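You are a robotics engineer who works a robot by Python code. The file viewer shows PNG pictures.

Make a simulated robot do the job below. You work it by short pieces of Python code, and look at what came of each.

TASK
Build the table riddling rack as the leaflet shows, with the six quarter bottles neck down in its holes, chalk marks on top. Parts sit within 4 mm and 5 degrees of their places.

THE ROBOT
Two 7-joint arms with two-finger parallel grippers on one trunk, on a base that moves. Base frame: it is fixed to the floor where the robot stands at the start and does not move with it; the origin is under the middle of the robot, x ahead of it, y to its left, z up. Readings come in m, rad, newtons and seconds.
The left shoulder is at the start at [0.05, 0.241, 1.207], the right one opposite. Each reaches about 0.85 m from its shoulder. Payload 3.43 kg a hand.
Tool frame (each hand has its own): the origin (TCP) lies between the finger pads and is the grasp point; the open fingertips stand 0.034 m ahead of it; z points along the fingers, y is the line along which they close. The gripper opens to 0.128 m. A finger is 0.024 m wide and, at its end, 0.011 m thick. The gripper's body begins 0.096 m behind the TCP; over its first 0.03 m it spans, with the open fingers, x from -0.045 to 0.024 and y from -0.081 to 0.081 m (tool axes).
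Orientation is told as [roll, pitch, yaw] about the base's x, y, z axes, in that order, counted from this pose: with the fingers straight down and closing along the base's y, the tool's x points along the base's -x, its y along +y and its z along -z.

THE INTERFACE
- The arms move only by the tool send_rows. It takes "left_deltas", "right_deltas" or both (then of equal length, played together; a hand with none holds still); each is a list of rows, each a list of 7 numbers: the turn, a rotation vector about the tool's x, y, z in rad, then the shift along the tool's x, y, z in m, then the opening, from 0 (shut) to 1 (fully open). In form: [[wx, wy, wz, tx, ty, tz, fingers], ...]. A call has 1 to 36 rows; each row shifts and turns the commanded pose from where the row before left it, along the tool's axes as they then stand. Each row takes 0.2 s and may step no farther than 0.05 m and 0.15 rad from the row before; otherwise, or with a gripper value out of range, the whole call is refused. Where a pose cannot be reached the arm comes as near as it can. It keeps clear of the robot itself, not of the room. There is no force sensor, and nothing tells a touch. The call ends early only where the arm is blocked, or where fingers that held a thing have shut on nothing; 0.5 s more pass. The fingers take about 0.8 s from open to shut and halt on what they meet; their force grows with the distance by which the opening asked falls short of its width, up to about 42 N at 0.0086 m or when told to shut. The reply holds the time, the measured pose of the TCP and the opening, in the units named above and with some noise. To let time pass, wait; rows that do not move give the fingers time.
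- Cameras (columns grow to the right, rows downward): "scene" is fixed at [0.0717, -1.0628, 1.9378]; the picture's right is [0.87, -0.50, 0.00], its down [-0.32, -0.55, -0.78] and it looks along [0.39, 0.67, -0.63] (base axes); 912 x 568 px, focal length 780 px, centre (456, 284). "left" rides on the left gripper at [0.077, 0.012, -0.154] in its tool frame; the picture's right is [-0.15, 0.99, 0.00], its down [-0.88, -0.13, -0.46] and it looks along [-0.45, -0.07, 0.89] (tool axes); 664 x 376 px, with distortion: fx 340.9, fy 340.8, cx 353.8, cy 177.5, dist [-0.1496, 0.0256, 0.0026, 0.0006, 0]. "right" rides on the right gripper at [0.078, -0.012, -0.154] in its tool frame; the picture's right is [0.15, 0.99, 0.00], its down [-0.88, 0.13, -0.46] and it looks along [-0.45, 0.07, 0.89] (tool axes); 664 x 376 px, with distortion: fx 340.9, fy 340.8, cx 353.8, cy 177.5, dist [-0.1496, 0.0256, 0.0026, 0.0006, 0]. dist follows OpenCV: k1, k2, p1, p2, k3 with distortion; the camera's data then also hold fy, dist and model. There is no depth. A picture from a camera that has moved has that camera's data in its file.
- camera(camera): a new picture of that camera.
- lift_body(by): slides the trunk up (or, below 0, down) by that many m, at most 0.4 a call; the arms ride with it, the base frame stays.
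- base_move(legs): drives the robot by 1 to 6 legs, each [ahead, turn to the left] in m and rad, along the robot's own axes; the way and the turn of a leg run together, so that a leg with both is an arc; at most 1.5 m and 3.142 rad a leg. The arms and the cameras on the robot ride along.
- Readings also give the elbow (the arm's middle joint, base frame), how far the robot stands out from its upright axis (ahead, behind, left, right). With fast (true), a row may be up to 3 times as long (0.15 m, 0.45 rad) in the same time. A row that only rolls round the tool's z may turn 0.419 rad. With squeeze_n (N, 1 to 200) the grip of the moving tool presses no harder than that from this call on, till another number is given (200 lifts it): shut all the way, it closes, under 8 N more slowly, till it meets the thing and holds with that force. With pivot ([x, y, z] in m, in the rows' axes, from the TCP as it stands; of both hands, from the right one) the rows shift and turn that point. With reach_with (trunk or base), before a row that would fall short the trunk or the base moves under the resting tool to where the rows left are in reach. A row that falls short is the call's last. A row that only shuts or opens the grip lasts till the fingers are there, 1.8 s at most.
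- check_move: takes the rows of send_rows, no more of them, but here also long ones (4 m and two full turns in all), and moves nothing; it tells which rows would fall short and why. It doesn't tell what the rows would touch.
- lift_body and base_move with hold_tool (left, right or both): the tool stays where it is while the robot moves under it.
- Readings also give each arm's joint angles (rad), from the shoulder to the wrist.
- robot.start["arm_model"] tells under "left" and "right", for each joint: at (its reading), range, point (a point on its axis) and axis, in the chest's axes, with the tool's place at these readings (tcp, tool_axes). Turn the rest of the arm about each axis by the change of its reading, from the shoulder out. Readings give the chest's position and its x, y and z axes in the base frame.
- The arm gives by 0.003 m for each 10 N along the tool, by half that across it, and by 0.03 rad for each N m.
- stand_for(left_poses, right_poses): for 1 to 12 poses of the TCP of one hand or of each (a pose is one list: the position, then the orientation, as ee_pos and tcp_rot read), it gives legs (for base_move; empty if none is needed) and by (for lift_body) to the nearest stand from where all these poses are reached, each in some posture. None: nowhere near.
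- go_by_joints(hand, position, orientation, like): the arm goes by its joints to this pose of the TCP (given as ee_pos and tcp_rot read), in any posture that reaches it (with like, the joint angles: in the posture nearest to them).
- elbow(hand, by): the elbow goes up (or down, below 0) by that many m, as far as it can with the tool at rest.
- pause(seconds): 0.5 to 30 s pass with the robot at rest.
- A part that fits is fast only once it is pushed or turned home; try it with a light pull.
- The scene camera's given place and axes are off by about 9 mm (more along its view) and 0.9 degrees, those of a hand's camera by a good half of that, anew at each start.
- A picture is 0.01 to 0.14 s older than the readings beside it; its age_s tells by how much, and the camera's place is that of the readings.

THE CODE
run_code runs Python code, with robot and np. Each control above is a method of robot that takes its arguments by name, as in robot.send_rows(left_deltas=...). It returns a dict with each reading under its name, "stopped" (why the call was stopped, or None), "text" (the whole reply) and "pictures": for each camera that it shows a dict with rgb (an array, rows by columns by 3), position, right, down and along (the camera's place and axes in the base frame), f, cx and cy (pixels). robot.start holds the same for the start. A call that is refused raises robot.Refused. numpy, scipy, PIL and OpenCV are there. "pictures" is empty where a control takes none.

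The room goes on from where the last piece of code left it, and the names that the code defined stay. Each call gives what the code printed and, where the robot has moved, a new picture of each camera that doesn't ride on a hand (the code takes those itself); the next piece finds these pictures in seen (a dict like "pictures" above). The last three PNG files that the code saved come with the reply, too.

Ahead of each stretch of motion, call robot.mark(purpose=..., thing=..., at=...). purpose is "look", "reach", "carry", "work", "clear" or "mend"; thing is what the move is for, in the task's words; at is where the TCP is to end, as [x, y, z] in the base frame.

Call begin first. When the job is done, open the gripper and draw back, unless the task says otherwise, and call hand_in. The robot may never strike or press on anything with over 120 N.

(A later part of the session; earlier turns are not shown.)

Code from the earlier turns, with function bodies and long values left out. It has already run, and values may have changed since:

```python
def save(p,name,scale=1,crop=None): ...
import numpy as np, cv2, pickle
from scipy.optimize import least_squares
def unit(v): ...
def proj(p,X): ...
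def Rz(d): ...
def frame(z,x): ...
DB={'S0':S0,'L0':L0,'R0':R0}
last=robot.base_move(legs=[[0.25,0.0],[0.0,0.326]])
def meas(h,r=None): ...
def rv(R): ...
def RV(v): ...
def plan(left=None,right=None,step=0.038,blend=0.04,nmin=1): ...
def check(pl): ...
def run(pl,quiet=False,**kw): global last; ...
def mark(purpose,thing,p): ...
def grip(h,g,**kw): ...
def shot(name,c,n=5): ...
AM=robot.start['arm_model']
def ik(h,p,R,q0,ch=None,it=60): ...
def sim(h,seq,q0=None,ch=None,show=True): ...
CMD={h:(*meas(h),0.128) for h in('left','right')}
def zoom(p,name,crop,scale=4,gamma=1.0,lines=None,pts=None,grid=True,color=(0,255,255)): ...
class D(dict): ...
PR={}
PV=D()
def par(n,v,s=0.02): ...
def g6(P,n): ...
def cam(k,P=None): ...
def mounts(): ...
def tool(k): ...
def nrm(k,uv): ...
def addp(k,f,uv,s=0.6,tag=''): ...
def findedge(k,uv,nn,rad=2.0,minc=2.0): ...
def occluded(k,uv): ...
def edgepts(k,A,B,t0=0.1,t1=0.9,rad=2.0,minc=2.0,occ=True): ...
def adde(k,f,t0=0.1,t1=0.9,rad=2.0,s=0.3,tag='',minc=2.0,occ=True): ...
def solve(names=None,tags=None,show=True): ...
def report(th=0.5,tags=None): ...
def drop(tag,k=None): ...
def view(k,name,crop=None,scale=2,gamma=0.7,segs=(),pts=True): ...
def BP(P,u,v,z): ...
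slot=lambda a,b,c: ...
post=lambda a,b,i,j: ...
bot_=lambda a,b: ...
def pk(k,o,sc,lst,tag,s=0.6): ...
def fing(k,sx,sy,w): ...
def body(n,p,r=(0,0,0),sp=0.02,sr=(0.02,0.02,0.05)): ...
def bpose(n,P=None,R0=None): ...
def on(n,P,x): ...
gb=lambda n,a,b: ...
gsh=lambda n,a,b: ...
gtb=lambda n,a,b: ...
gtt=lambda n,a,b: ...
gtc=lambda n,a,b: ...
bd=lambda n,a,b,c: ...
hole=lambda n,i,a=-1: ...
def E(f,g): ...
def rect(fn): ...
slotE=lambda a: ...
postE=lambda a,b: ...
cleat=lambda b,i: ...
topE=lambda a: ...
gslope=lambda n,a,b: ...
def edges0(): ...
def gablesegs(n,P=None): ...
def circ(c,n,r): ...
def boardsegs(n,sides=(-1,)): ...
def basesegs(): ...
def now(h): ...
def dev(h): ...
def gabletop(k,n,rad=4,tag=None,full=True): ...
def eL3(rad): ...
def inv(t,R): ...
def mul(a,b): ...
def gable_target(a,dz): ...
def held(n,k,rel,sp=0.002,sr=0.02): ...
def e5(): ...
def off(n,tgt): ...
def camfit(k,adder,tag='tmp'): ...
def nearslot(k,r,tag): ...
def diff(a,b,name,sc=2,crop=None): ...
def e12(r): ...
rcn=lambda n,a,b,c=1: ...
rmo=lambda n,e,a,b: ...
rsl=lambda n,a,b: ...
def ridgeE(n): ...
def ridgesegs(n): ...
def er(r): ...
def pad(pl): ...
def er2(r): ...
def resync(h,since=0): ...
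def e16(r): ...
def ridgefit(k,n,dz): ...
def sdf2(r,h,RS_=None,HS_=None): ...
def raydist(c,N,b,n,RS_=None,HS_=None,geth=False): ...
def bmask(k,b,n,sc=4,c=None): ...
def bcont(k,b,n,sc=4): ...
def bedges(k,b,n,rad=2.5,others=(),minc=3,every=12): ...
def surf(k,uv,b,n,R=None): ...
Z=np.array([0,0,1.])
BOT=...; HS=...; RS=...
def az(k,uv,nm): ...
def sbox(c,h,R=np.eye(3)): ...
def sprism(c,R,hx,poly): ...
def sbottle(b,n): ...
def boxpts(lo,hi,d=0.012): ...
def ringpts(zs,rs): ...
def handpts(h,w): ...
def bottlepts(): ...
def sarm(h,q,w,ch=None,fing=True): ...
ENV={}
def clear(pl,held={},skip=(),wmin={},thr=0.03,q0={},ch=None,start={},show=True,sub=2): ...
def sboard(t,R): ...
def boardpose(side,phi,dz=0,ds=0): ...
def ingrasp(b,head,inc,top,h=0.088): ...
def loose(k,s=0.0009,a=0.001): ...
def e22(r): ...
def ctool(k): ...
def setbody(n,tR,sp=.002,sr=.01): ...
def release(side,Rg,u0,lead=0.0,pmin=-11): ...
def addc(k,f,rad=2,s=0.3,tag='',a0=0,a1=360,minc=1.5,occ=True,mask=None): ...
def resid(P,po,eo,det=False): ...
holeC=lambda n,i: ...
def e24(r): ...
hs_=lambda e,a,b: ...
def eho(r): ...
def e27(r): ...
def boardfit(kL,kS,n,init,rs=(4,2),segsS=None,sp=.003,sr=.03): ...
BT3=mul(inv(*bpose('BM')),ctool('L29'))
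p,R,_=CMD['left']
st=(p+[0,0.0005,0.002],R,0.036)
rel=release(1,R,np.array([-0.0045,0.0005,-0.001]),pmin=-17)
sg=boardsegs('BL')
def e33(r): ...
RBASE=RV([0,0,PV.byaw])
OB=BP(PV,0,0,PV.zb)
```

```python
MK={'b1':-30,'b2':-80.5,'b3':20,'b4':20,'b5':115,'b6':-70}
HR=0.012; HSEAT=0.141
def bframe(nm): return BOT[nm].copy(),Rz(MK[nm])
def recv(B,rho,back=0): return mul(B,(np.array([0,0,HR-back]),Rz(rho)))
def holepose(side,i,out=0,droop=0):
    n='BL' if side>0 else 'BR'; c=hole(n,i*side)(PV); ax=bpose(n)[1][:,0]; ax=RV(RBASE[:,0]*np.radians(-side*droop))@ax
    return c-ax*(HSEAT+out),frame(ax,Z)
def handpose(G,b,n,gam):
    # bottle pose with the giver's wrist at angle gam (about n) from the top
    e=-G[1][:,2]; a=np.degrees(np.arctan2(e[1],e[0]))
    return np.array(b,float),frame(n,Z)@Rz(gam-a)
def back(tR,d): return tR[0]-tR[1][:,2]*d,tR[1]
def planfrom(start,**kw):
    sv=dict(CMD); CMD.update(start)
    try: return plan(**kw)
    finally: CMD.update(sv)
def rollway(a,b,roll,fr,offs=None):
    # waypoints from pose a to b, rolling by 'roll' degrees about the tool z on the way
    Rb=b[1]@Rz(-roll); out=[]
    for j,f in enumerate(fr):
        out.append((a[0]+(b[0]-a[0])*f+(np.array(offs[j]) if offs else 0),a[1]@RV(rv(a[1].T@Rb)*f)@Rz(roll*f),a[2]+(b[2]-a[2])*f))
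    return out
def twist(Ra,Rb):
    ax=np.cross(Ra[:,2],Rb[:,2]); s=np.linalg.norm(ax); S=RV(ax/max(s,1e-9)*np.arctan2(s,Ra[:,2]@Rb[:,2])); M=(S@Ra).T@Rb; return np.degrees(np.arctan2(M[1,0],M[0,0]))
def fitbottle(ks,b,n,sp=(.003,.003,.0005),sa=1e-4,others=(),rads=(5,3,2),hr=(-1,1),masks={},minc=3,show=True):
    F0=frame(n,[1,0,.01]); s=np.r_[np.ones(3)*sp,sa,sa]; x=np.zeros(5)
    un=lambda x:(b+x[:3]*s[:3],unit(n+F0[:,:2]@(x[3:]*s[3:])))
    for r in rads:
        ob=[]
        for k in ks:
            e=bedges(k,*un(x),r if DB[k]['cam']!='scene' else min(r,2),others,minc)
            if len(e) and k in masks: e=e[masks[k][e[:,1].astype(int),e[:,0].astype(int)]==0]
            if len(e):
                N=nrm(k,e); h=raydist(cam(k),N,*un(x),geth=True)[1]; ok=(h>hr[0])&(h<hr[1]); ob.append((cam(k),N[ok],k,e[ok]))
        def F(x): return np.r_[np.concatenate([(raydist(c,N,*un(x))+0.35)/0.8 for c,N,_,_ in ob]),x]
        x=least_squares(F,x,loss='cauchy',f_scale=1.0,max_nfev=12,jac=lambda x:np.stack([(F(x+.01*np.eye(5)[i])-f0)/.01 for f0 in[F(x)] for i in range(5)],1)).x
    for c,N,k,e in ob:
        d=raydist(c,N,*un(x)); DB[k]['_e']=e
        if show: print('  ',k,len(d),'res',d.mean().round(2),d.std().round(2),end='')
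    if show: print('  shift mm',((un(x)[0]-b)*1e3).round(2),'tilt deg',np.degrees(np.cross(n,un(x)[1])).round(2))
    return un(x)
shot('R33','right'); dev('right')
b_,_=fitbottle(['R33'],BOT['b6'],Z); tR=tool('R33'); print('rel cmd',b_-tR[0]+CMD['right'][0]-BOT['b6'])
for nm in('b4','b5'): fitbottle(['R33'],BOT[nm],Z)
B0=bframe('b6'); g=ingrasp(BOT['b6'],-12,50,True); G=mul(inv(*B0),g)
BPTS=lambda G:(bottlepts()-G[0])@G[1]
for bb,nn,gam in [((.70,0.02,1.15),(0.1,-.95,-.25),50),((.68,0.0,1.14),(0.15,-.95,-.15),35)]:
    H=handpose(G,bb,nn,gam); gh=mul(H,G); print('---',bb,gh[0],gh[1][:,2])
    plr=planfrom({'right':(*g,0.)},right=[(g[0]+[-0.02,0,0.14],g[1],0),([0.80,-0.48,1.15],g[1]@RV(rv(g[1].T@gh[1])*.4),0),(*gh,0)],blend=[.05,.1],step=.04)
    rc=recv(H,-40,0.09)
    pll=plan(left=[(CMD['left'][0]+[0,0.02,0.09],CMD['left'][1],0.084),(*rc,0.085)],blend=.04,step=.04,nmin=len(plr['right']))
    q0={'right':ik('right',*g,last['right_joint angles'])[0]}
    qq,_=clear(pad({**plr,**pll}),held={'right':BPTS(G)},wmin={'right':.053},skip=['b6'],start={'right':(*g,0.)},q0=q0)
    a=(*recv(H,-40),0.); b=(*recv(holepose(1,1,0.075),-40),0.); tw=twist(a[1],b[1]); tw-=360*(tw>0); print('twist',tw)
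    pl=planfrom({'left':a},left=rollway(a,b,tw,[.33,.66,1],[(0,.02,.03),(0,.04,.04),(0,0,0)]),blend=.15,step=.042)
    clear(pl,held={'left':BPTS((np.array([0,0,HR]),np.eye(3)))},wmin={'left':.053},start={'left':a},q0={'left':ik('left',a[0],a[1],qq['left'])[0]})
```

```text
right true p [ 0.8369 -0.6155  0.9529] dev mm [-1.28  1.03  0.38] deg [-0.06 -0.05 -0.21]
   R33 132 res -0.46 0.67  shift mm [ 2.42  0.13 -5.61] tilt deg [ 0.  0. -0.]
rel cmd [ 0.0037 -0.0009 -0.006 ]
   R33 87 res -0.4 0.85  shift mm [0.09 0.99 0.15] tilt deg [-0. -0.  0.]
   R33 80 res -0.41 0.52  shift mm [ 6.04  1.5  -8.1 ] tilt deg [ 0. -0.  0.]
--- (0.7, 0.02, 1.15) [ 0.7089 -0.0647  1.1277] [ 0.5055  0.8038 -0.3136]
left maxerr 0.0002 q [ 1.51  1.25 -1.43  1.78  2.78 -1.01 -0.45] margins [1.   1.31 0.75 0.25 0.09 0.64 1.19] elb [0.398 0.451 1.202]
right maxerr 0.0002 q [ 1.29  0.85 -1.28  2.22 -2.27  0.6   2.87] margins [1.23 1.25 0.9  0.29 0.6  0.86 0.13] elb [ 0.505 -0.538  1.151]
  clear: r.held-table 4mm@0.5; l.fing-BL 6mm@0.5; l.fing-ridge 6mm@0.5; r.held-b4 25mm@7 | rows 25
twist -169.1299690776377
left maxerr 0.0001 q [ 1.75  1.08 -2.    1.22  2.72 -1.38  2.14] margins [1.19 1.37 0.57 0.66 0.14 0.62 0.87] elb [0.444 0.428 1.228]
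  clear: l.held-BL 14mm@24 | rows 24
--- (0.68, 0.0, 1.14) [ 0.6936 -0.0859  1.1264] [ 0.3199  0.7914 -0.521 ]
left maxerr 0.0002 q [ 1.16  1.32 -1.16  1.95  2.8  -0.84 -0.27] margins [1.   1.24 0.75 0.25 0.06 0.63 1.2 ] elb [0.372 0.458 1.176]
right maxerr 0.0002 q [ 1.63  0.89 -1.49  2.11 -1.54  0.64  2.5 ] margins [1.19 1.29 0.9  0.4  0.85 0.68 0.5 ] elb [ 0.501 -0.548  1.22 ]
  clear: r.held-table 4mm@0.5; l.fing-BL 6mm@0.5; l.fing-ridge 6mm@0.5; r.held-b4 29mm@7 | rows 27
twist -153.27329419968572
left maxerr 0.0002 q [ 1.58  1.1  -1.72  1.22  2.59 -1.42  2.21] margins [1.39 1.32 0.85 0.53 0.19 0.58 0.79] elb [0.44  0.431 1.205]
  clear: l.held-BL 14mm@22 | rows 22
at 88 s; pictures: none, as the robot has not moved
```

```python
def fitbottle(ks,b,n,sp=(.003,.003,.0001),sa=1e-4,others=(),rads=(5,3,2),hr=(-1,1),masks={},minc=3,show=True,bias=0.5):
    F0=frame(n,[1,0,.01]); s=np.r_[np.ones(3)*sp,sa,sa]; x=np.zeros(6)
    un=lambda x:(b+x[:3]*s[:3],unit(n+F0[:,:2]@(x[3:5]*s[3:])))
    rob=lambda r:np.sign(r)*np.sqrt(np.log1p(r*r))
    for r in rads:
        ob=[]
        for k in ks:
            e=bedges(k,*un(x),r if DB[k]['cam']!='scene' else min(r,2),others,minc)
            if len(e) and k in masks: e=e[masks[k][e[:,1].astype(int),e[:,0].astype(int)]==0]
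            if len(e):
                N=nrm(k,e); h=raydist(cam(k),N,*un(x),geth=True)[1]; ok=(h>hr[0])&(h<hr[1])
                if ok.any(): ob.append((cam(k),N[ok],k,e[ok]))
        def F(x): return np.r_[0.6*rob(np.concatenate([(raydist(c,N,*un(x))+bias+.4*x[5])/0.8 for c,N,_,_ in ob])),x]
        x=least_squares(F,x,max_nfev=12,jac=lambda x:np.stack([(F(x+.01*np.eye(6)[i])-f0)/.01 for f0 in[F(x)] for i in range(6)],1)).x
    for c,N,k,e in ob:
        d=raydist(c,N,*un(x)); DB[k]['_e']=e
        if show: print('  ',k,len(d),'res',d.mean().round(2),d.std().round(2),end='')
    if show: print('  shift mm',((un(x)[0]-b)*1e3).round(2),'tilt deg',np.degrees(np.cross(n,un(x)[1])).round(2))
    return un(x)
for nm in('b4','b5','b6'): fitbottle(['R33','R22','S19'],BOT[nm],Z,others=[(BOT[o],Z) for o in BOT if o!=nm])
RNG={h:np.array(AM[h]['range']) for h in AM}
def marg(h,Q): return np.minimum(Q-RNG[h][:,0],RNG[h][:,1]-Q).min(0)
qR=ik('right',*g,last['right_joint angles'])[0]
for bb in[(.68,0.0,1.16),(.72,0.05,1.17),(.70,-0.10,1.17)]:
  for yaw,pit in[(0,20),(0,30),(15,22),(15,30),(30,20)]:
    nn=np.array([np.sin(np.radians(yaw))*np.cos(np.radians(pit)),-np.cos(np.radians(yaw))*np.cos(np.radians(pit)),-np.sin(np.radians(pit))])
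    for gam in(5,20,35):
        H=handpose(G,bb,nn,gam); gh=mul(H,G)
        plr=planfrom({'right':(*g,0.)},right=[(g[0]+[-0.02,0,0.14],g[1],0),([0.80,-0.48,1.15],g[1]@RV(rv(g[1].T@gh[1])*.4),0),(*gh,0)],blend=[.05,.1],step=.06)
        pll=plan(left=[(CMD['left'][0]+[0,0.02,0.09],CMD['left'][1],0.084),(*recv(H,-40,.09),0.085),(*recv(H,-40),0.085)],blend=.04,step=.06)
        Qr=sim('right',plr['right'],qR,show=False);Ql=sim('left',pll['left'],show=False)
        print(bb,yaw,pit,gam,len(Qr),len(Ql),'R',marg('right',Qr)[3:].round(2),'j6min %.2f'%Qr[:,5].min(),'L',marg('left',Ql)[3:].round(2))
```

```text
R33 77 res -0.44 0.85   R22 86 res -0.56 0.87   S19 55 res -0.65 0.58  shift mm [0.09 0.54 0.01] tilt deg [-0. -0.  0.]
   R33 73 res -1.05 0.45   R22 68 res -1.18 0.37   S19 58 res -0.63 0.6  shift mm [ 0.69 -0.05 -0.01] tilt deg [ 0.  0. -0.]
   R33 111 res -0.72 0.67   R22 109 res -1.0 0.7   S19 67 res -0.6 0.48  shift mm [ 0.2   1.16 -0.01] tilt deg [ 0. -0.  0.]
(0.68, 0.0, 1.16) 0 20 5 16 20 R [0.57 0.85 0.44 0.56] j6min 0.39 L [0.06 1.24 0.8  0.02]
(0.68, 0.0, 1.16) 0 20 20 16 21 R [0.39 0.85 0.61 0.36] j6min 0.39 L [0.25 0.11 0.51 1.21]
(0.68, 0.0, 1.16) 0 20 35 16 20 R [0.23 0.85 0.75 0.06] j6min 0.39 L [0.25 0.11 0.56 1.2 ]
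(0.68, 0.0, 1.16) 0 30 5 17 20 R [0.56 0.85 0.45 0.81] j6min 0.39 L [0.08 1.23 0.8  0.02]
(0.68, 0.0, 1.16) 0 30 20 16 21 R [0.38 0.85 0.61 0.58] j6min 0.29 L [0.25 0.18 0.54 1.22]
(0.68, 0.0, 1.16) 0 30 35 16 19 R [0.24 0.71 0.77 0.06] j6min 0.29 L [0.25 0.2  0.58 1.22]
(0.68, 0.0, 1.16) 15 22 5 16 19 R [0.91 0.85 0.34 0.99] j6min 0.39 L [0.02 1.24 0.79 0.02]
(0.68, 0.0, 1.16) 15 22 20 16 20 R [0.69 0.85 0.5  1.04] j6min 0.39 L [0.02 1.24 0.79 0.02]
(0.68, 0.0, 1.16) 15 22 35 16 21 R [0.51 0.85 0.65 1.05] j6min 0.39 L [0.25 0.24 0.68 1.21]
(0.68, 0.0, 1.16) 15 30 5 16 19 R [0.91 0.85 0.33 1.13] j6min 0.39 L [0.03 1.23 0.79 0.02]
(0.68, 0.0, 1.16) 15 30 20 16 20 R [0.7  0.85 0.5  1.22] j6min 0.39 L [0.02 1.23 0.79 0.02]
(0.68, 0.0, 1.16) 15 30 35 16 20 R [0.52 0.85 0.65 1.31] j6min 0.37 L [0.25 0.36 0.69 1.23]
(0.68, 0.0, 1.16) 30 20 5 16 18 R [1.04 0.85 0.24 1.23] j6min 0.39 L [0.02 1.24 0.78 0.02]
(0.68, 0.0, 1.16) 30 20 20 16 19 R [1.04 0.85 0.39 1.34] j6min 0.39 L [0.02 1.24 0.78 0.02]
(0.68, 0.0, 1.16) 30 20 35 16 21 R [0.85 0.85 0.54 1.48] j6min 0.39 L [0.02 1.24 0.77 0.02]
(0.72, 0.05, 1.17) 0 20 5 17 20 R [0.78 0.85 0.44 0.54] j6min 0.39 L [0.11 1.24 0.8  0.02]
(0.72, 0.05, 1.17) 0 20 20 17 21 R [0.59 0.85 0.6  0.32] j6min 0.39 L [0.25 0.1  0.42 1.2 ]
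(0.72, 0.05, 1.17) 0 20 35 16 20 R [0.42 0.81 0.75 0.05] j6min 0.39 L [0.25 0.11 0.47 1.19]
(0.72, 0.05, 1.17) 0 30 5 17 20 R [0.76 0.85 0.45 0.75] j6min 0.39 L [0.12 1.22 0.8  0.02]
(0.72, 0.05, 1.17) 0 30 20 17 21 R [0.57 0.85 0.62 0.49] j6min 0.29 L [0.25 0.16 0.46 1.21]
(0.72, 0.05, 1.17) 0 30 35 17 19 R [0.42 0.69 0.77 0.07] j6min 0.34 L [0.25 0.18 0.5  1.21]
(0.72, 0.05, 1.17) 15 22 5 17 19 R [1.04 0.85 0.35 0.99] j6min 0.39 L [0.07 1.23 0.79 0.02]
(0.72, 0.05, 1.17) 15 22 20 17 20 R [0.91 0.85 0.5  1.02] j6min 0.39 L [0.04 1.24 0.79 0.02]
(0.72, 0.05, 1.17) 15 22 35 16 21 R [0.71 0.85 0.65 0.99] j6min 0.39 L [0.25 0.19 0.64 1.2 ]
(0.72, 0.05, 1.17) 15 30 5 17 19 R [1.04 0.85 0.34 1.11] j6min 0.39 L [0.08 1.22 0.79 0.02]
(0.72, 0.05, 1.17) 15 30 20 17 20 R [0.91 0.85 0.49 1.17] j6min 0.39 L [0.06 1.23 0.79 0.02]
(0.72, 0.05, 1.17) 15 30 35 17 20 R [0.71 0.85 0.65 1.21] j6min 0.38 L [0.25 0.3  0.64 1.22]
(0.72, 0.05, 1.17) 30 20 5 17 18 R [0.8  0.85 0.24 1.29] j6min 0.39 L [0.02 1.24 0.78 0.02]
(0.72, 0.05, 1.17) 30 20 20 16 19 R [1.04 0.85 0.39 1.35] j6min 0.39 L [0.02 1.24 0.78 0.02]
(0.72, 0.05, 1.17) 30 20 35 16 21 R [1.04 0.85 0.54 1.47] j6min 0.39 L [0.02 1.23 0.77 0.02]
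(0.7, -0.1, 1.17) 0 20 5 16 20 R [0.68 0.85 0.43 0.85] j6min 0.39 L [0.1  1.24 0.8  0.02]
(0.7, -0.1, 1.17) 0 20 20 16 21 R [0.48 0.85 0.59 0.86] j6min 0.39 L [0.25 0.14 0.56 1.22]
(0.7, -0.1, 1.17) 0 20 35 15 20 R [0.31 0.85 0.75 0.76] j6min 0.39 L [0.25 0.15 0.61 1.21]
(0.7, -0.1, 1.17) 0 30 5 17 20 R [0.67 0.85 0.44 1.08] j6min 0.39 L [0.16 1.23 0.8  0.02]
(0.7, -0.1, 1.17) 0 30 20 16 21 R [0.48 0.85 0.6  1.15] j6min 0.39 L [0.25 0.2  0.58 1.23]
(0.7, -0.1, 1.17) 0 30 35 16 19 R [0.32 0.85 0.76 1.16] j6min 0.25 L [0.25 0.22 0.62 1.23]
(0.7, -0.1, 1.17) 15 22 5 16 19 R [1.03 0.85 0.31 1.15] j6min 0.39 L [0.07 1.24 0.79 0.02]
(0.7, -0.1, 1.17) 15 22 20 15 20 R [0.81 0.85 0.48 1.27] j6min 0.39 L [0.04 1.24 0.79 0.02]
(0.7, -0.1, 1.17) 15 22 35 15 21 R [0.62 0.85 0.64 1.43] j6min 0.39 L [0.25 0.29 0.71 1.22]
(0.7, -0.1, 1.17) 15 30 5 16 19 R [1.03 0.85 0.3  1.27] j6min 0.39 L [0.14 1.23 0.79 0.02]
(0.7, -0.1, 1.17) 15 30 20 16 20 R [0.82 0.85 0.47 1.42] j6min 0.39 L [0.11 1.23 0.79 0.02]
(0.7, -0.1, 1.17) 15 30 35 16 20 R [0.63 0.85 0.64 1.61] j6min 0.39 L [0.25 0.4  0.71 1.23]
(0.7, -0.1, 1.17) 30 20 5 15 18 R [0.99 0.85 0.2  1.36] j6min 0.39 L [0.02 1.24 0.78 0.04]
(0.7, -0.1, 1.17) 30 20 20 15 19 R [1.04 0.85 0.36 1.48] j6min 0.39 L [0.02 1.24 0.78 0.02]
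(0.7, -0.1, 1.17) 30 20 35 15 21 R [0.96 0.85 0.51 1.66] j6min 0.39 L [0.02 1.24 0.77 0.02]
at 88 s; pictures: none, as the robot has not moved
```

```python
BOT['b6']=BOT['b6']+[0.0002,0.001,0];BOT['b4']=BOT['b4']+[0,0.0005,0];BOT['b5']=BOT['b5']+[0.0006,0,0]
B0=bframe('b6'); g=ingrasp(BOT['b6'],-12,50,True); G=mul(inv(*B0),g)
pl=plan(right=[(*g,0.085)],step=0.025)
clear(pl); print(check(pl))
mark('reach','first quarter bottle',g[0])
run(pl); dev('right')
shot('R34','right'); shot('S34','scene')
b_,_=fitbottle(['R34'],BOT['b6'],Z); print('in tool',(b_+[0,0,.088]-tool('R34')[0])@tool('R34')[1])
def bview(k,name,bs,crop=None,sc=2,gamma=.7,segs=()):
    c=cam(k); crop=crop or (0,0,c['rgb'].shape[1],c['rgb'].shape[0])
    ls=[x for x in [bcont(k,b,n) for b,n in bs] if len(x)]+[proj(c,np.linspace(s[0],s[1],12) if len(s)==2 else s) for s in segs]
    zoom(DB[k],name,crop,sc,gamma,ls,DB[k].get('_e'))
bview('R34','b.png',[(b_,Z)])
```

```text
right maxerr 0.0001 q [ 1.26  1.04 -1.66  1.04 -2.02  0.37  0.6 ] margins [1.65 1.21 0.91 0.97 0.62 1.45 2.18] elb [ 0.458 -0.577  1.151]
  clear: r.fing-b6 14mm@7; r.fing-b5 29mm@7 | rows 7
every row is in reach
right p [ 0.9128 -0.6336  0.8881] err mm [-0.5 -2.2 -0.2] rot deg [ 0.01  0.04 -0.02] w 0.0855 
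   q [1.265, 1.037, -1.67, 1.033, -1.998, 0.356, 0.593] elb [ 0.4593 -0.5767  1.152 ]
  t 90.0 chest [ 0.2369 -0.0786  1.2082] stopped None
right true p [ 0.9139 -0.6331  0.8893] dev mm [ 0.53 -1.65  1.02] deg [ 0.   -0.04 -0.02]
   R34 110 res -0.64 0.92  shift mm [ 0.57 -0.74 -0.01] tilt deg [ 0. -0.  0.]
in tool [-0.0009 -0.0009  0.0005]
at 90 s; pictures: scene, b.png
```

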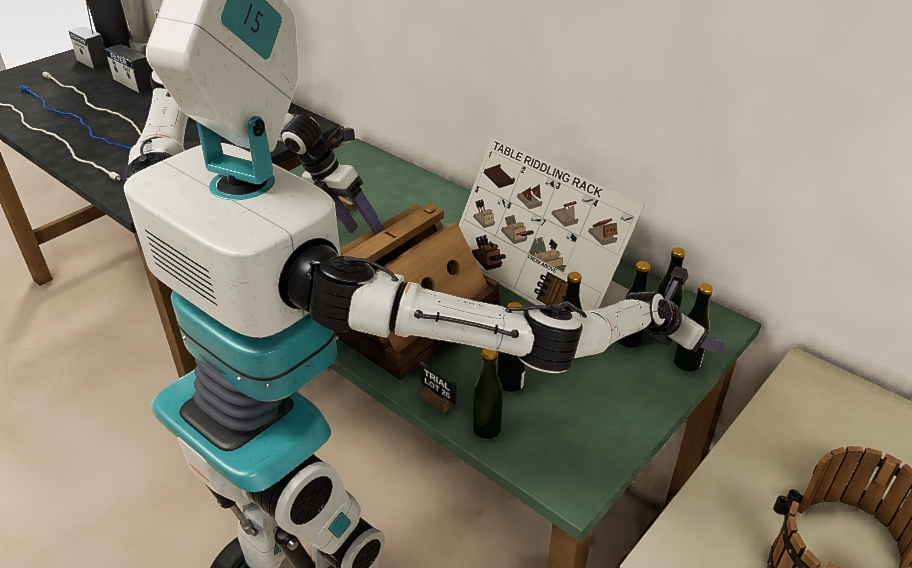

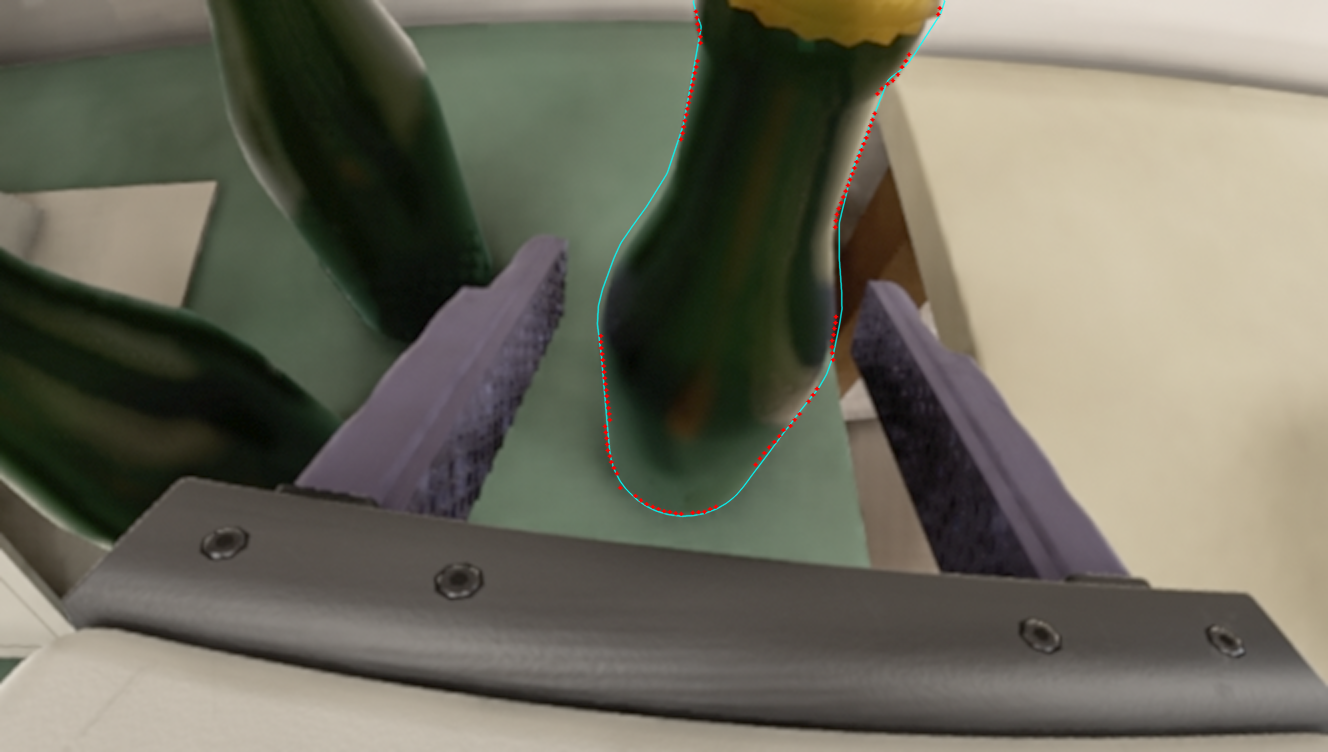

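```python
mark('reach','first quarter bottle',g[0])
grip('right',0.0); shot('R35','right'); ENV.pop('b6')
def ndir(side,yaw,pit): return np.array([np.sin(np.radians(yaw))*np.cos(np.radians(pit)),-side*np.cos(np.radians(yaw))*np.cos(np.radians(pit)),-np.sin(np.radians(pit))])
H=handpose(G,(.70,-0.02,1.18),ndir(1,15,28),30); gh=mul(H,G)
plr=plan(right=[(g[0]+[-0.025,-0.005,0.15],g[1],0),([0.80,-0.48,1.16],g[1]@RV(rv(g[1].T@gh[1])*.4),0),(*gh,0)],blend=[.05,.1],step=.04)
a=(CMD['left'][0]+[0,0.025,0.075],CMD['left'][1],0.084); b=(*recv(H,-40,.085),0.085); tw=twist(a[1],b[1]); print(tw)
pll=plan(left=[a]+rollway(a,b,tw,[.5,1],[(0,.05,.02),(0,0,0)]),blend=[.035,.15],step=.04,nmin=len(plr['right']))
pl=pad({**plr,**pll})
clear(pl,held={'right':BPTS(G)},wmin={'right':.053}); print(check(pl))
ext=planfrom({'left':b},left=[(*recv(H,-40),0.08)])['left']
print(check(pad({'right':plr['right'],'left':pl['left']+ext})))
diff('R34','R35','d.png')
```

```text
right p [ 0.9136 -0.6329  0.8881] err mm [ 0.3 -1.5 -0.2] rot deg [-0.06  0.05  0.01] w 0.0544 
   q [1.265, 1.037, -1.67, 1.033, -2.007, 0.358, 0.6] elb [ 0.4589 -0.5738  1.1531]
  t 91.3 chest [ 0.2369 -0.0785  1.2082] stopped None
-178.2316037816012
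left maxerr 0.0002 q [ 2.05  1.16 -1.75  1.96  2.48 -0.82  0.46] margins [0.92 1.3  0.75 0.26 0.38 0.8  1.2 ] elb [0.409 0.441 1.27 ]
right maxerr 0.0002 q [ 1.43  0.91 -1.39  1.86 -0.75  0.6   1.72] margins [1.17 1.31 0.9  0.66 0.86 0.57 1.28] elb [ 0.496 -0.55   1.182]
  clear: r.held-table 4mm@0.5; l.fing-BL 6mm@0.5; l.fing-ridge 7mm@0.5 | rows 28
every row is in reach
every row is in reach
at 91 s; pictures: scene, d.png
```

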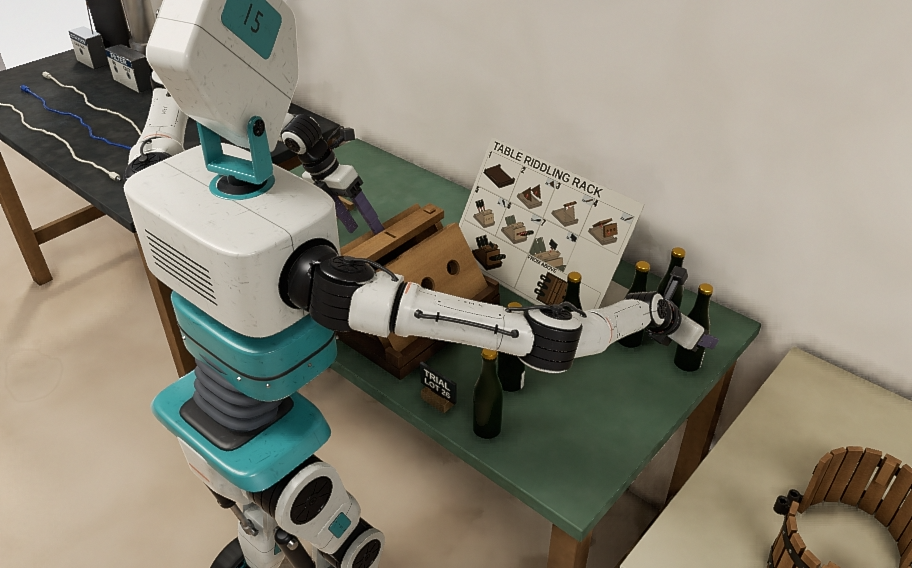

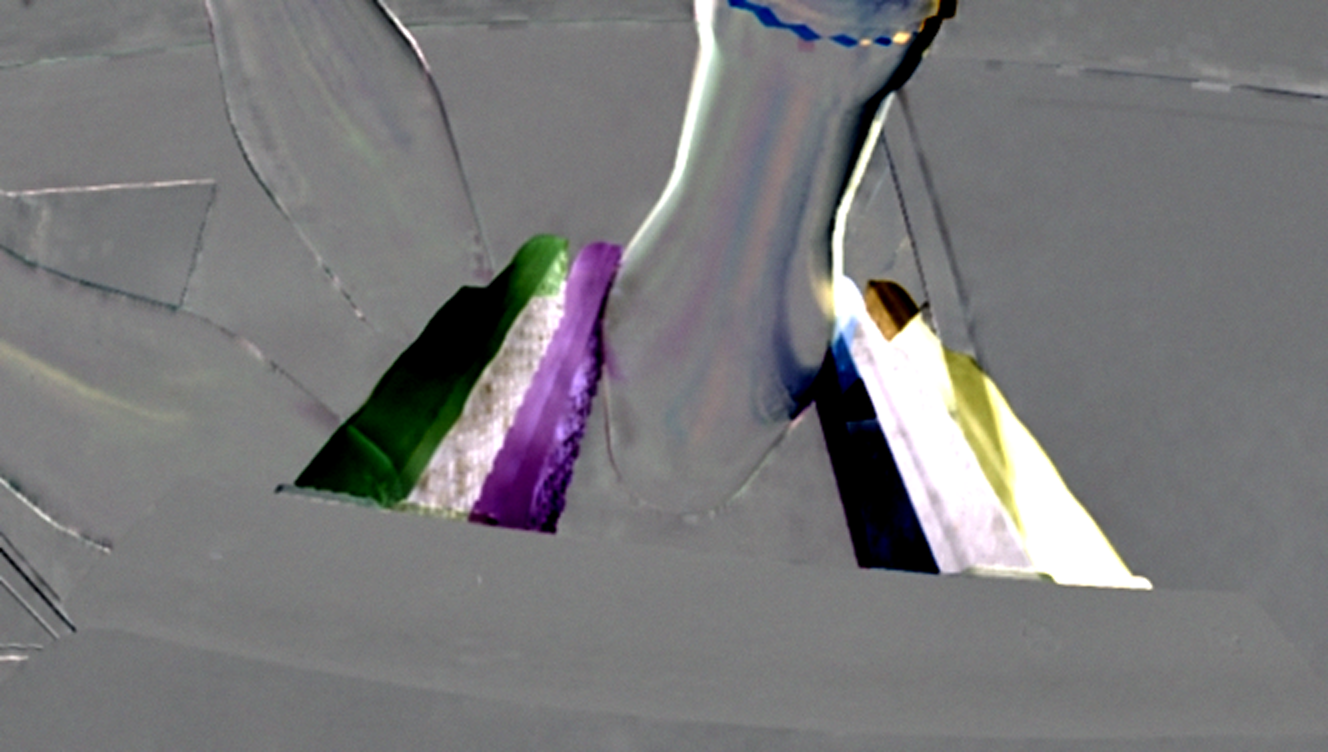

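```python
RS[1:3]=0.0273
mark('carry','first quarter bottle',gh[0])
run(pl); dev('left');dev('right')
shot('L36','left');shot('R36','right');shot('S36','scene'); mounts()
def best(h,k=None):
    a=meas(h); b=tool(k) if k else now(h); return (a[0]+b[0])/2,a[1]@RV(rv(a[1].T@b[1])/2)
Hm=mul(best('right'),inv(*G))
def marksegs(B,w=13):
    pt=lambda a,h:B[0]+B[1]@[.0275*np.cos(np.radians(a)),.0275*np.sin(np.radians(a)),h]
    return [np.array([pt(-w,.002),pt(-w,.044),pt(0,.044),pt(w,.044),pt(w,.002),pt(0,.002),pt(-w,.002)])]
bview('L36','a.png',[(Hm[0],Hm[1][:,2])],segs=marksegs(Hm));bview('R36','b.png',[(Hm[0],Hm[1][:,2])]);bview('S36','c.png',[(Hm[0],Hm[1][:,2])],(320,60,540,260),5)
```

```text
right p [ 0.7208 -0.0945  1.1361] err mm [ 0.6  0.6 -2.6] rot deg [ 0.01  0.12 -0.4 ] w 0.0544 
   q [1.431, 0.908, -1.4, 1.864, -0.761, 0.588, 1.74] elb [ 0.4992 -0.5508  1.1802]
left p [0.6833 0.0422 1.2123] err mm [-0.  -0.1 -2. ] rot deg [-0.07  0.29 -0.29] w 0.0842 
   q [2.028, 1.168, -1.726, 1.958, 2.473, -0.836, 0.468] elb [0.4106 0.4398 1.2661]
  t 97.8 chest [ 0.2386 -0.0796  1.2067] stopped None
left true p [0.6831 0.0408 1.2136] dev mm [-0.22 -1.45 -0.65] deg [-0.1   0.2  -0.26]
right true p [ 0.7207 -0.0943  1.1372] dev mm [ 0.58  0.72 -1.47] deg [-0.06  0.06 -0.29]
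at 98 s; pictures: scene, a.png, b.png, c.png
```

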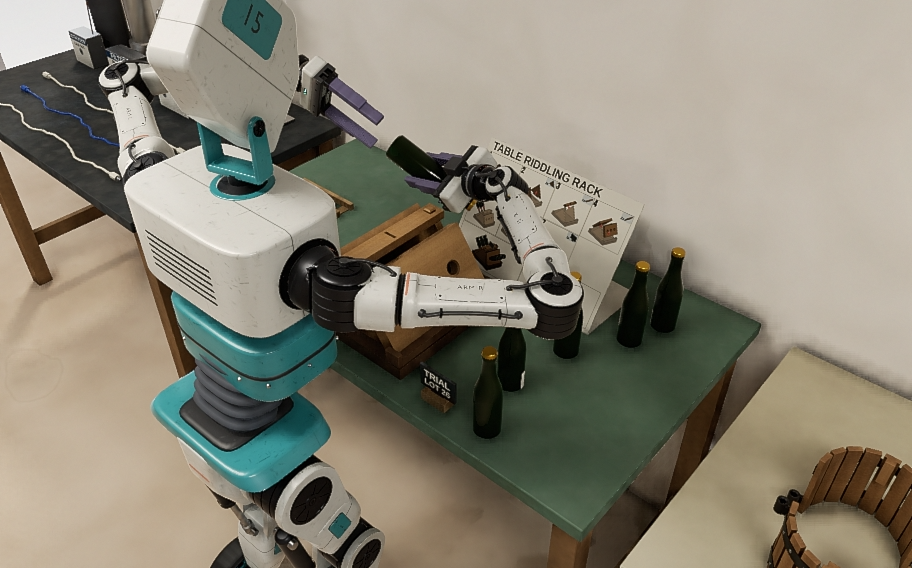

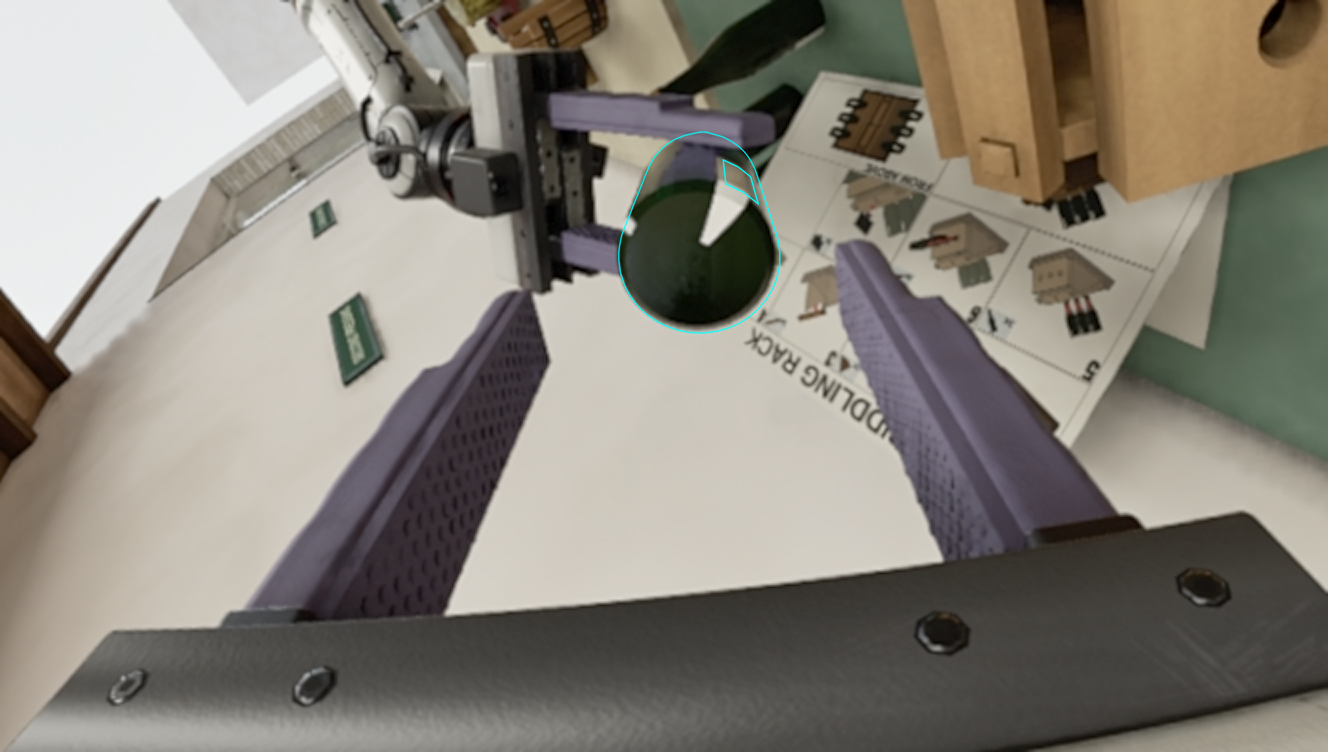

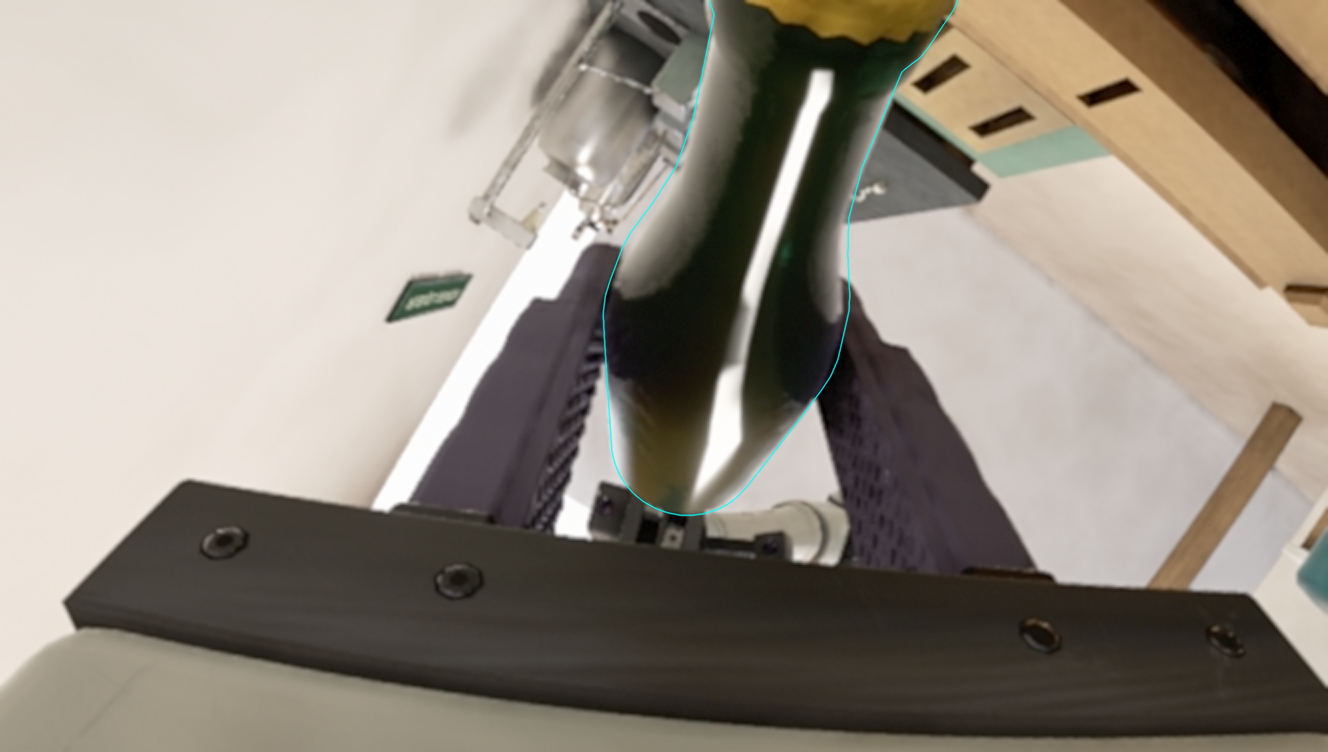

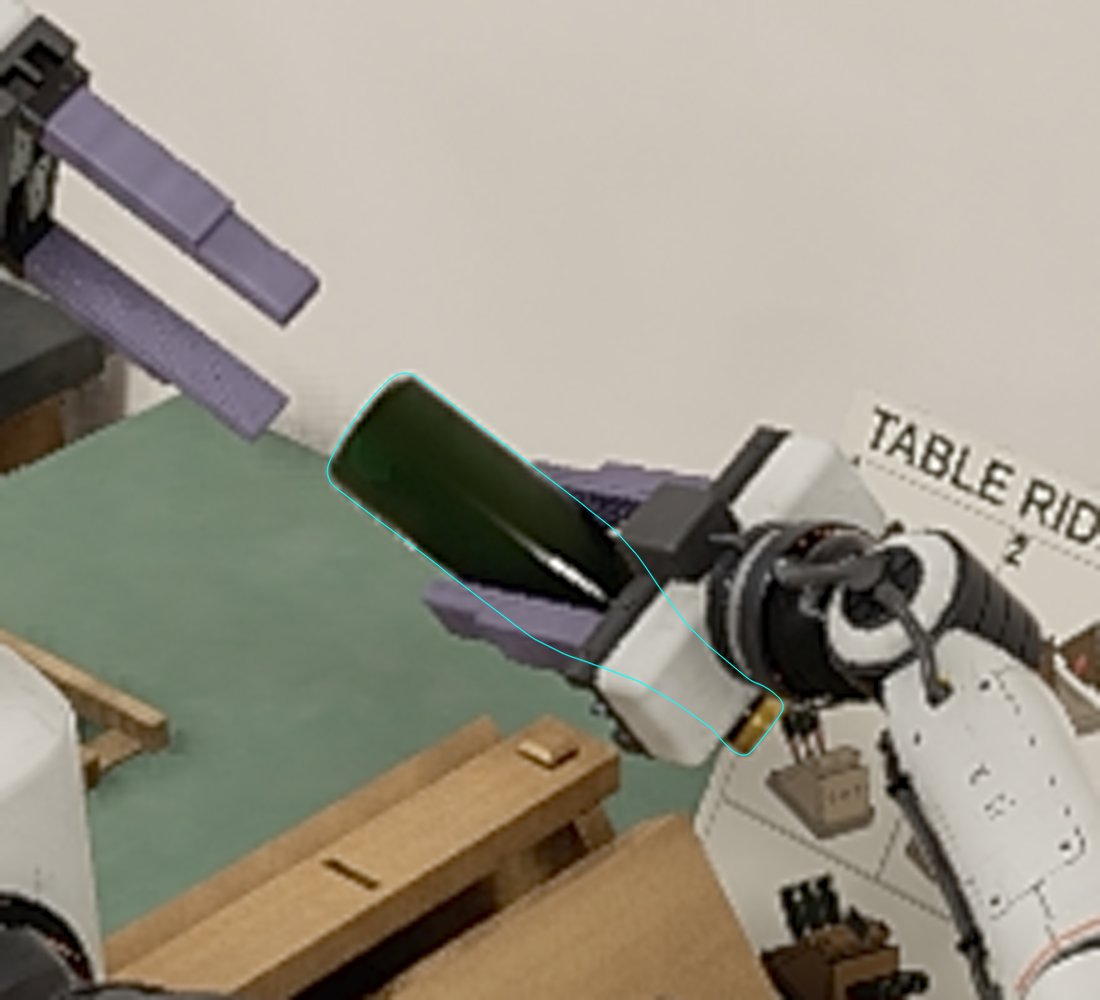

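```python
from scipy import ndimage as ndi
def basepic(k,B,h=0.0,res=0.0002,ext=0.036):
    g_=np.arange(-ext,ext+1e-9,res); X,Y=np.meshgrid(g_,g_); P3=B[0]+np.c_[X.ravel(),Y.ravel(),np.full(X.size,h)]@B[1].T
    uv=proj(cam(k),P3).reshape(*X.shape,2).astype(np.float32)
    return cv2.remap(DB[k]['rgb'],uv[...,0]-.5,uv[...,1]-.5,cv2.INTER_CUBIC),X,Y
def markangle(k,B,name=None):
    im,X,Y=basepic(k,B); r=np.hypot(X,Y); gy=im.astype(float).mean(2); ins=(r<0.0235)
    th=(np.percentile(gy[ins],96)+np.median(gy[ins]))/2
    lab,n=ndi.label((gy>th)&ins); m=lab==(1+np.argmax(np.bincount(lab.ravel())[1:]))
    mm=m&(r>0.012); a=np.degrees(np.arctan2(Y[mm].mean(),X[mm].mean()))
    # direction of the stroke itself, from its two long sides
    d=a
    for _ in range(3):
        s=X*np.cos(np.radians(d))+Y*np.sin(np.radians(d)); t=-X*np.sin(np.radians(d))+Y*np.cos(np.radians(d))
        ss=np.arange(s[m].min()+.003,s[m].max()-.003,.001); mid=[t[m&(abs(s-x)<.0005)].mean() for x in ss]
        d+=np.degrees(np.arctan(np.polyfit(ss,mid,1)[0]))
    if name:
        v=im.copy(); v[(abs(r-.0273)<.00012)|((abs(Y)<.00011)&(X>0))]=(0,255,255); save(v,name,2)
    print('mark: by centre %.1f, by stroke %.1f deg; area %d'%(a,d,m.sum())); return a,d
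b_,n_=fitbottle(['L36','S36','R36'],Hm[0],Hm[1][:,2],sp=.0015,sa=.005,rads=(3,2))
Hm=(b_,frame(n_,Hm[1][:,0])); a_,d_=markangle('L36',Hm,'m.png')
Hm=(Hm[0],Hm[1]@Rz(a_))
lp,lR=best('left'); rho=np.degrees(np.arctan2(*(Hm[1].T@lR)[1::-1,0])); print('rho',rho,'bottle in left tool',(Hm[0]-lp)@lR,Hm[1][:,2]@lR)
tp,tR=recv(Hm,rho); tp=tp+CMD['left'][0]-lp; tR=CMD['left'][1]@lR.T@tR
pl=plan(left=[(tp,tR,0.075)],step=0.022); clear(pl,wmin={'right':.0544})
mark('reach','first quarter bottle',tp)
run(pl); shot('L37','left'); shot('S37','scene')
b_,n_=fitbottle(['L37'],Hm[0],Hm[1][:,2],sp=.001,sa=.003,rads=(3,2)); lp,lR=tool('L37'); print('in tool',(b_-lp)@lR,n_@lR)
bview('L37','a.png',[(b_,n_)],(200,40,520,260),4,segs=marksegs(Hm))
```

```text
L36 59 res -0.51 0.52   S36 54 res -0.49 0.71   R36 101 res -0.44 0.92  shift mm [ 0.2  -1.78 -0.1 ] tilt deg [-0.1   0.02 -0.08]
mark: by centre -4.7, by stroke -1.7 deg; area 2871
rho -35.45532771561563 bottle in left tool [-0.0014  0.0011  0.0738] [ 0.0007 -0.0017  1.    ]
left maxerr 0.0002 q [ 1.96  0.96 -1.8   1.96  2.37 -0.6   0.54] margins [0.94 1.36 0.77 0.54 0.4  1.18 2.46] elb [0.464 0.407 1.277]
  clear: l.fing-other 23mm@7 | rows 7
left p [ 0.7038 -0.0321  1.1733] err mm [-0.2 -1.7 -0.3] rot deg [0.24 0.12 0.14] w 0.077 
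   q [1.986, 0.96, -1.819, 1.963, 2.389, -0.59, 0.538] elb [0.4615 0.4047 1.2815]
  t 99.5 chest [ 0.2387 -0.0796  1.207 ] stopped None
   L37 94 res -0.79 0.42  shift mm [ 0.14 -0.08 -1.6 ] tilt deg [0.05 0.01 0.01]
in tool [ 0.0005  0.0029 -0.0109] [ 0.0053 -0.0044  1.    ]
at 100 s; pictures: scene, m.png, a.png
```

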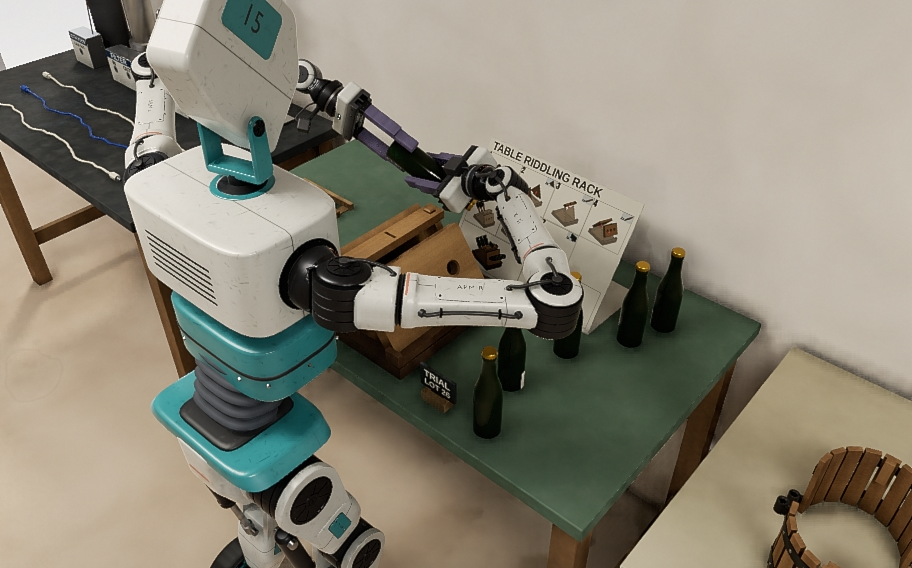

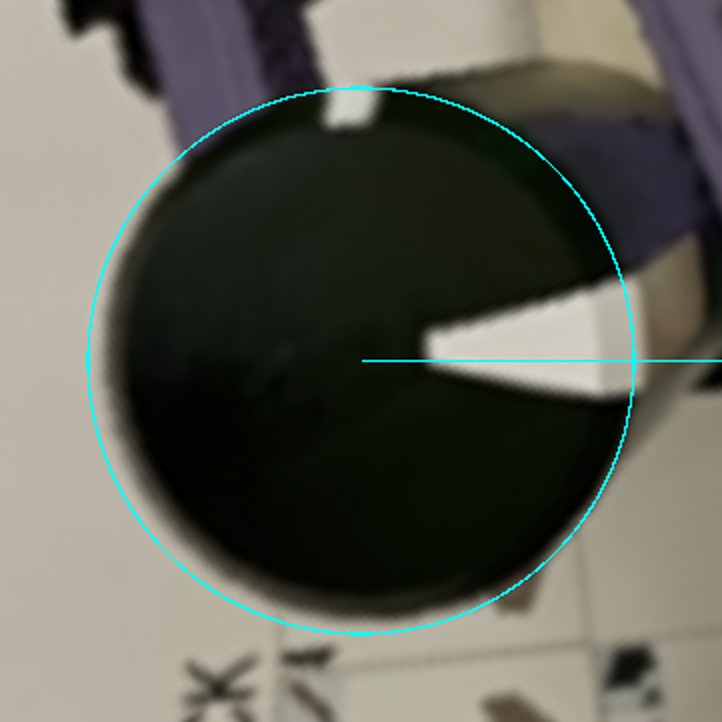

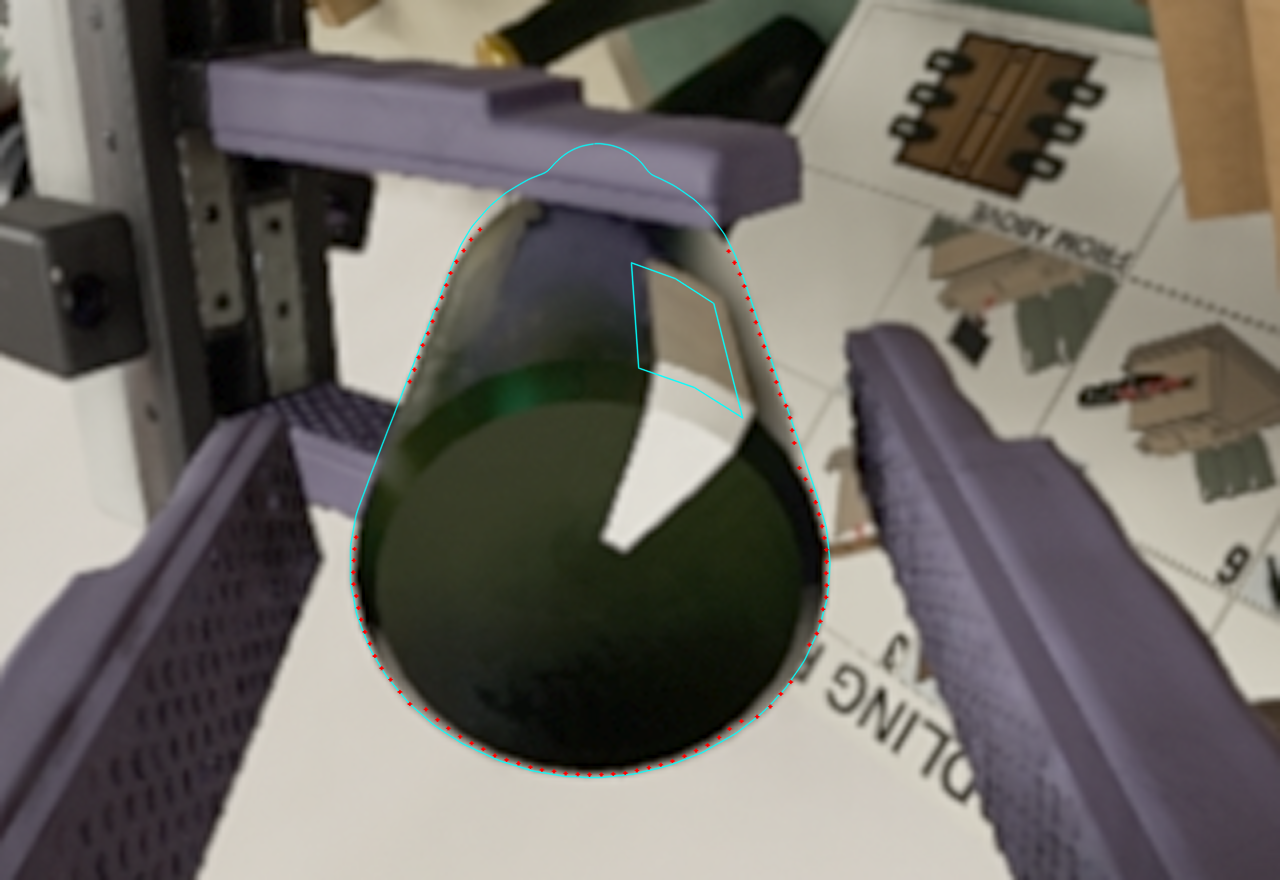

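```python
RS[0]=0.0243;HS[1]=0.0035
p,R,w=CMD['left']; p=p+R[:,1]*0.0026
run({'left':[(p,R,0.066),(p,R,0.0)]}); shot('L38','left')
assert 0.051<last['left_grip_width']<0.057
def searchgrasp(h,nm,heads,incs,top,q0,ch=None,w=0.075,hh=(0.088,),dist=0.11,start={}):
    out=[]
    for hd in heads:
        for inc in incs:
          for h_ in hh:
            g_=ingrasp(BOT[nm],hd,inc,top,h_); pre=(*back(g_,dist),w); q,_=ik(h,pre[0],pre[1],q0,ch); q2,e=ik(h,*g_,q,ch)
            _,res=clear({h:[(*back(g_,d),w) for d in(dist*.66,dist*.33,0)]},skip=[nm,'other'],q0={h:q},start={**start,h:pre},show=False,sub=1,thr=0.05,ch=ch)
            k=min(res,key=lambda k:res[k][0]) if res else None
            print(nm,hd,inc,h_,'err %.3f'%e,q2.round(2),k and k[1:],k and round(res[k][0]*1e3))
searchgrasp('right','b4',(10,20,30,40),(42,50),True,qR)
searchgrasp('right','b5',(30,45,60),(45,55),True,qR)
```

```text
left p [ 0.7041 -0.0291  1.1713] err mm [-0.5 -0.  -0.2] rot deg [-0.09  0.21  0.03] w 0.0539 
   q [1.972, 0.963, -1.815, 1.962, 2.393, -0.592, 0.525] elb [0.4639 0.406  1.2748]
  t 100.7 chest [ 0.2386 -0.0796  1.207 ] stopped None
b4 10 42 0.088 err 0.000 [ 1.35  1.04 -1.7   1.24 -1.65  0.49  0.1 ] ('body', 'b3') 0
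b4 10 50 0.088 err 0.000 [ 1.31  1.08 -1.75  1.31 -1.79  0.29  0.24] ('body', 'b3') -5
b4 20 42 0.088 err 0.000 [ 1.31  1.02 -1.64  1.13 -1.28  0.55 -0.42] ('fing', 'b5') 12
b4 20 50 0.088 err 0.000 [ 1.23  1.07 -1.61  1.18 -1.12  0.37 -0.6 ] ('fing', 'b5') 10
b4 30 42 0.088 err 0.000 [ 1.25  0.98 -1.52  0.97 -1.06  0.7  -0.83] ('fing', 'b5') 7
b4 30 50 0.088 err 0.000 [ 1.14  1.02 -1.43  1.01 -0.88  0.6  -1.03] ('fing', 'b5') 5
b4 40 42 0.088 err 0.000 [ 1.22  0.89 -1.41  0.75 -0.96  0.91 -1.15] ('fing', 'b5') 6
b4 40 50 0.088 err 0.000 [ 1.11  0.92 -1.29  0.76 -0.82  0.87 -1.3 ] ('fing', 'b5') 6
b5 30 45 0.088 err 0.028 [ 1.24  0.6  -1.26  0.25 -1.01  0.9  -1.22] ('body', 'b4') -9
b5 30 55 0.088 err 0.023 [ 1.15  0.65 -1.1   0.31 -0.89  0.83 -1.38] ('fing', 'b4') -10
b5 45 45 0.088 err 0.057 [ 1.23  0.65 -1.22  0.31 -1.    1.02 -1.41] ('body', 'b4') 0
b5 45 55 0.088 err 0.062 [ 1.22  0.56 -1.02  0.07 -0.93  1.12 -1.64] ('fing', 'b4') 2
b5 60 45 0.088 err 0.090 [ 1.25  0.65 -1.19  0.29 -1.02  1.19 -1.6 ] ('fing', 'b4') 9
b5 60 55 0.088 err 0.097 [ 1.25  0.57 -1.04  0.05 -0.97  1.29 -1.78] ('fing', 'b4') 9
at 101 s; pictures: scene
```

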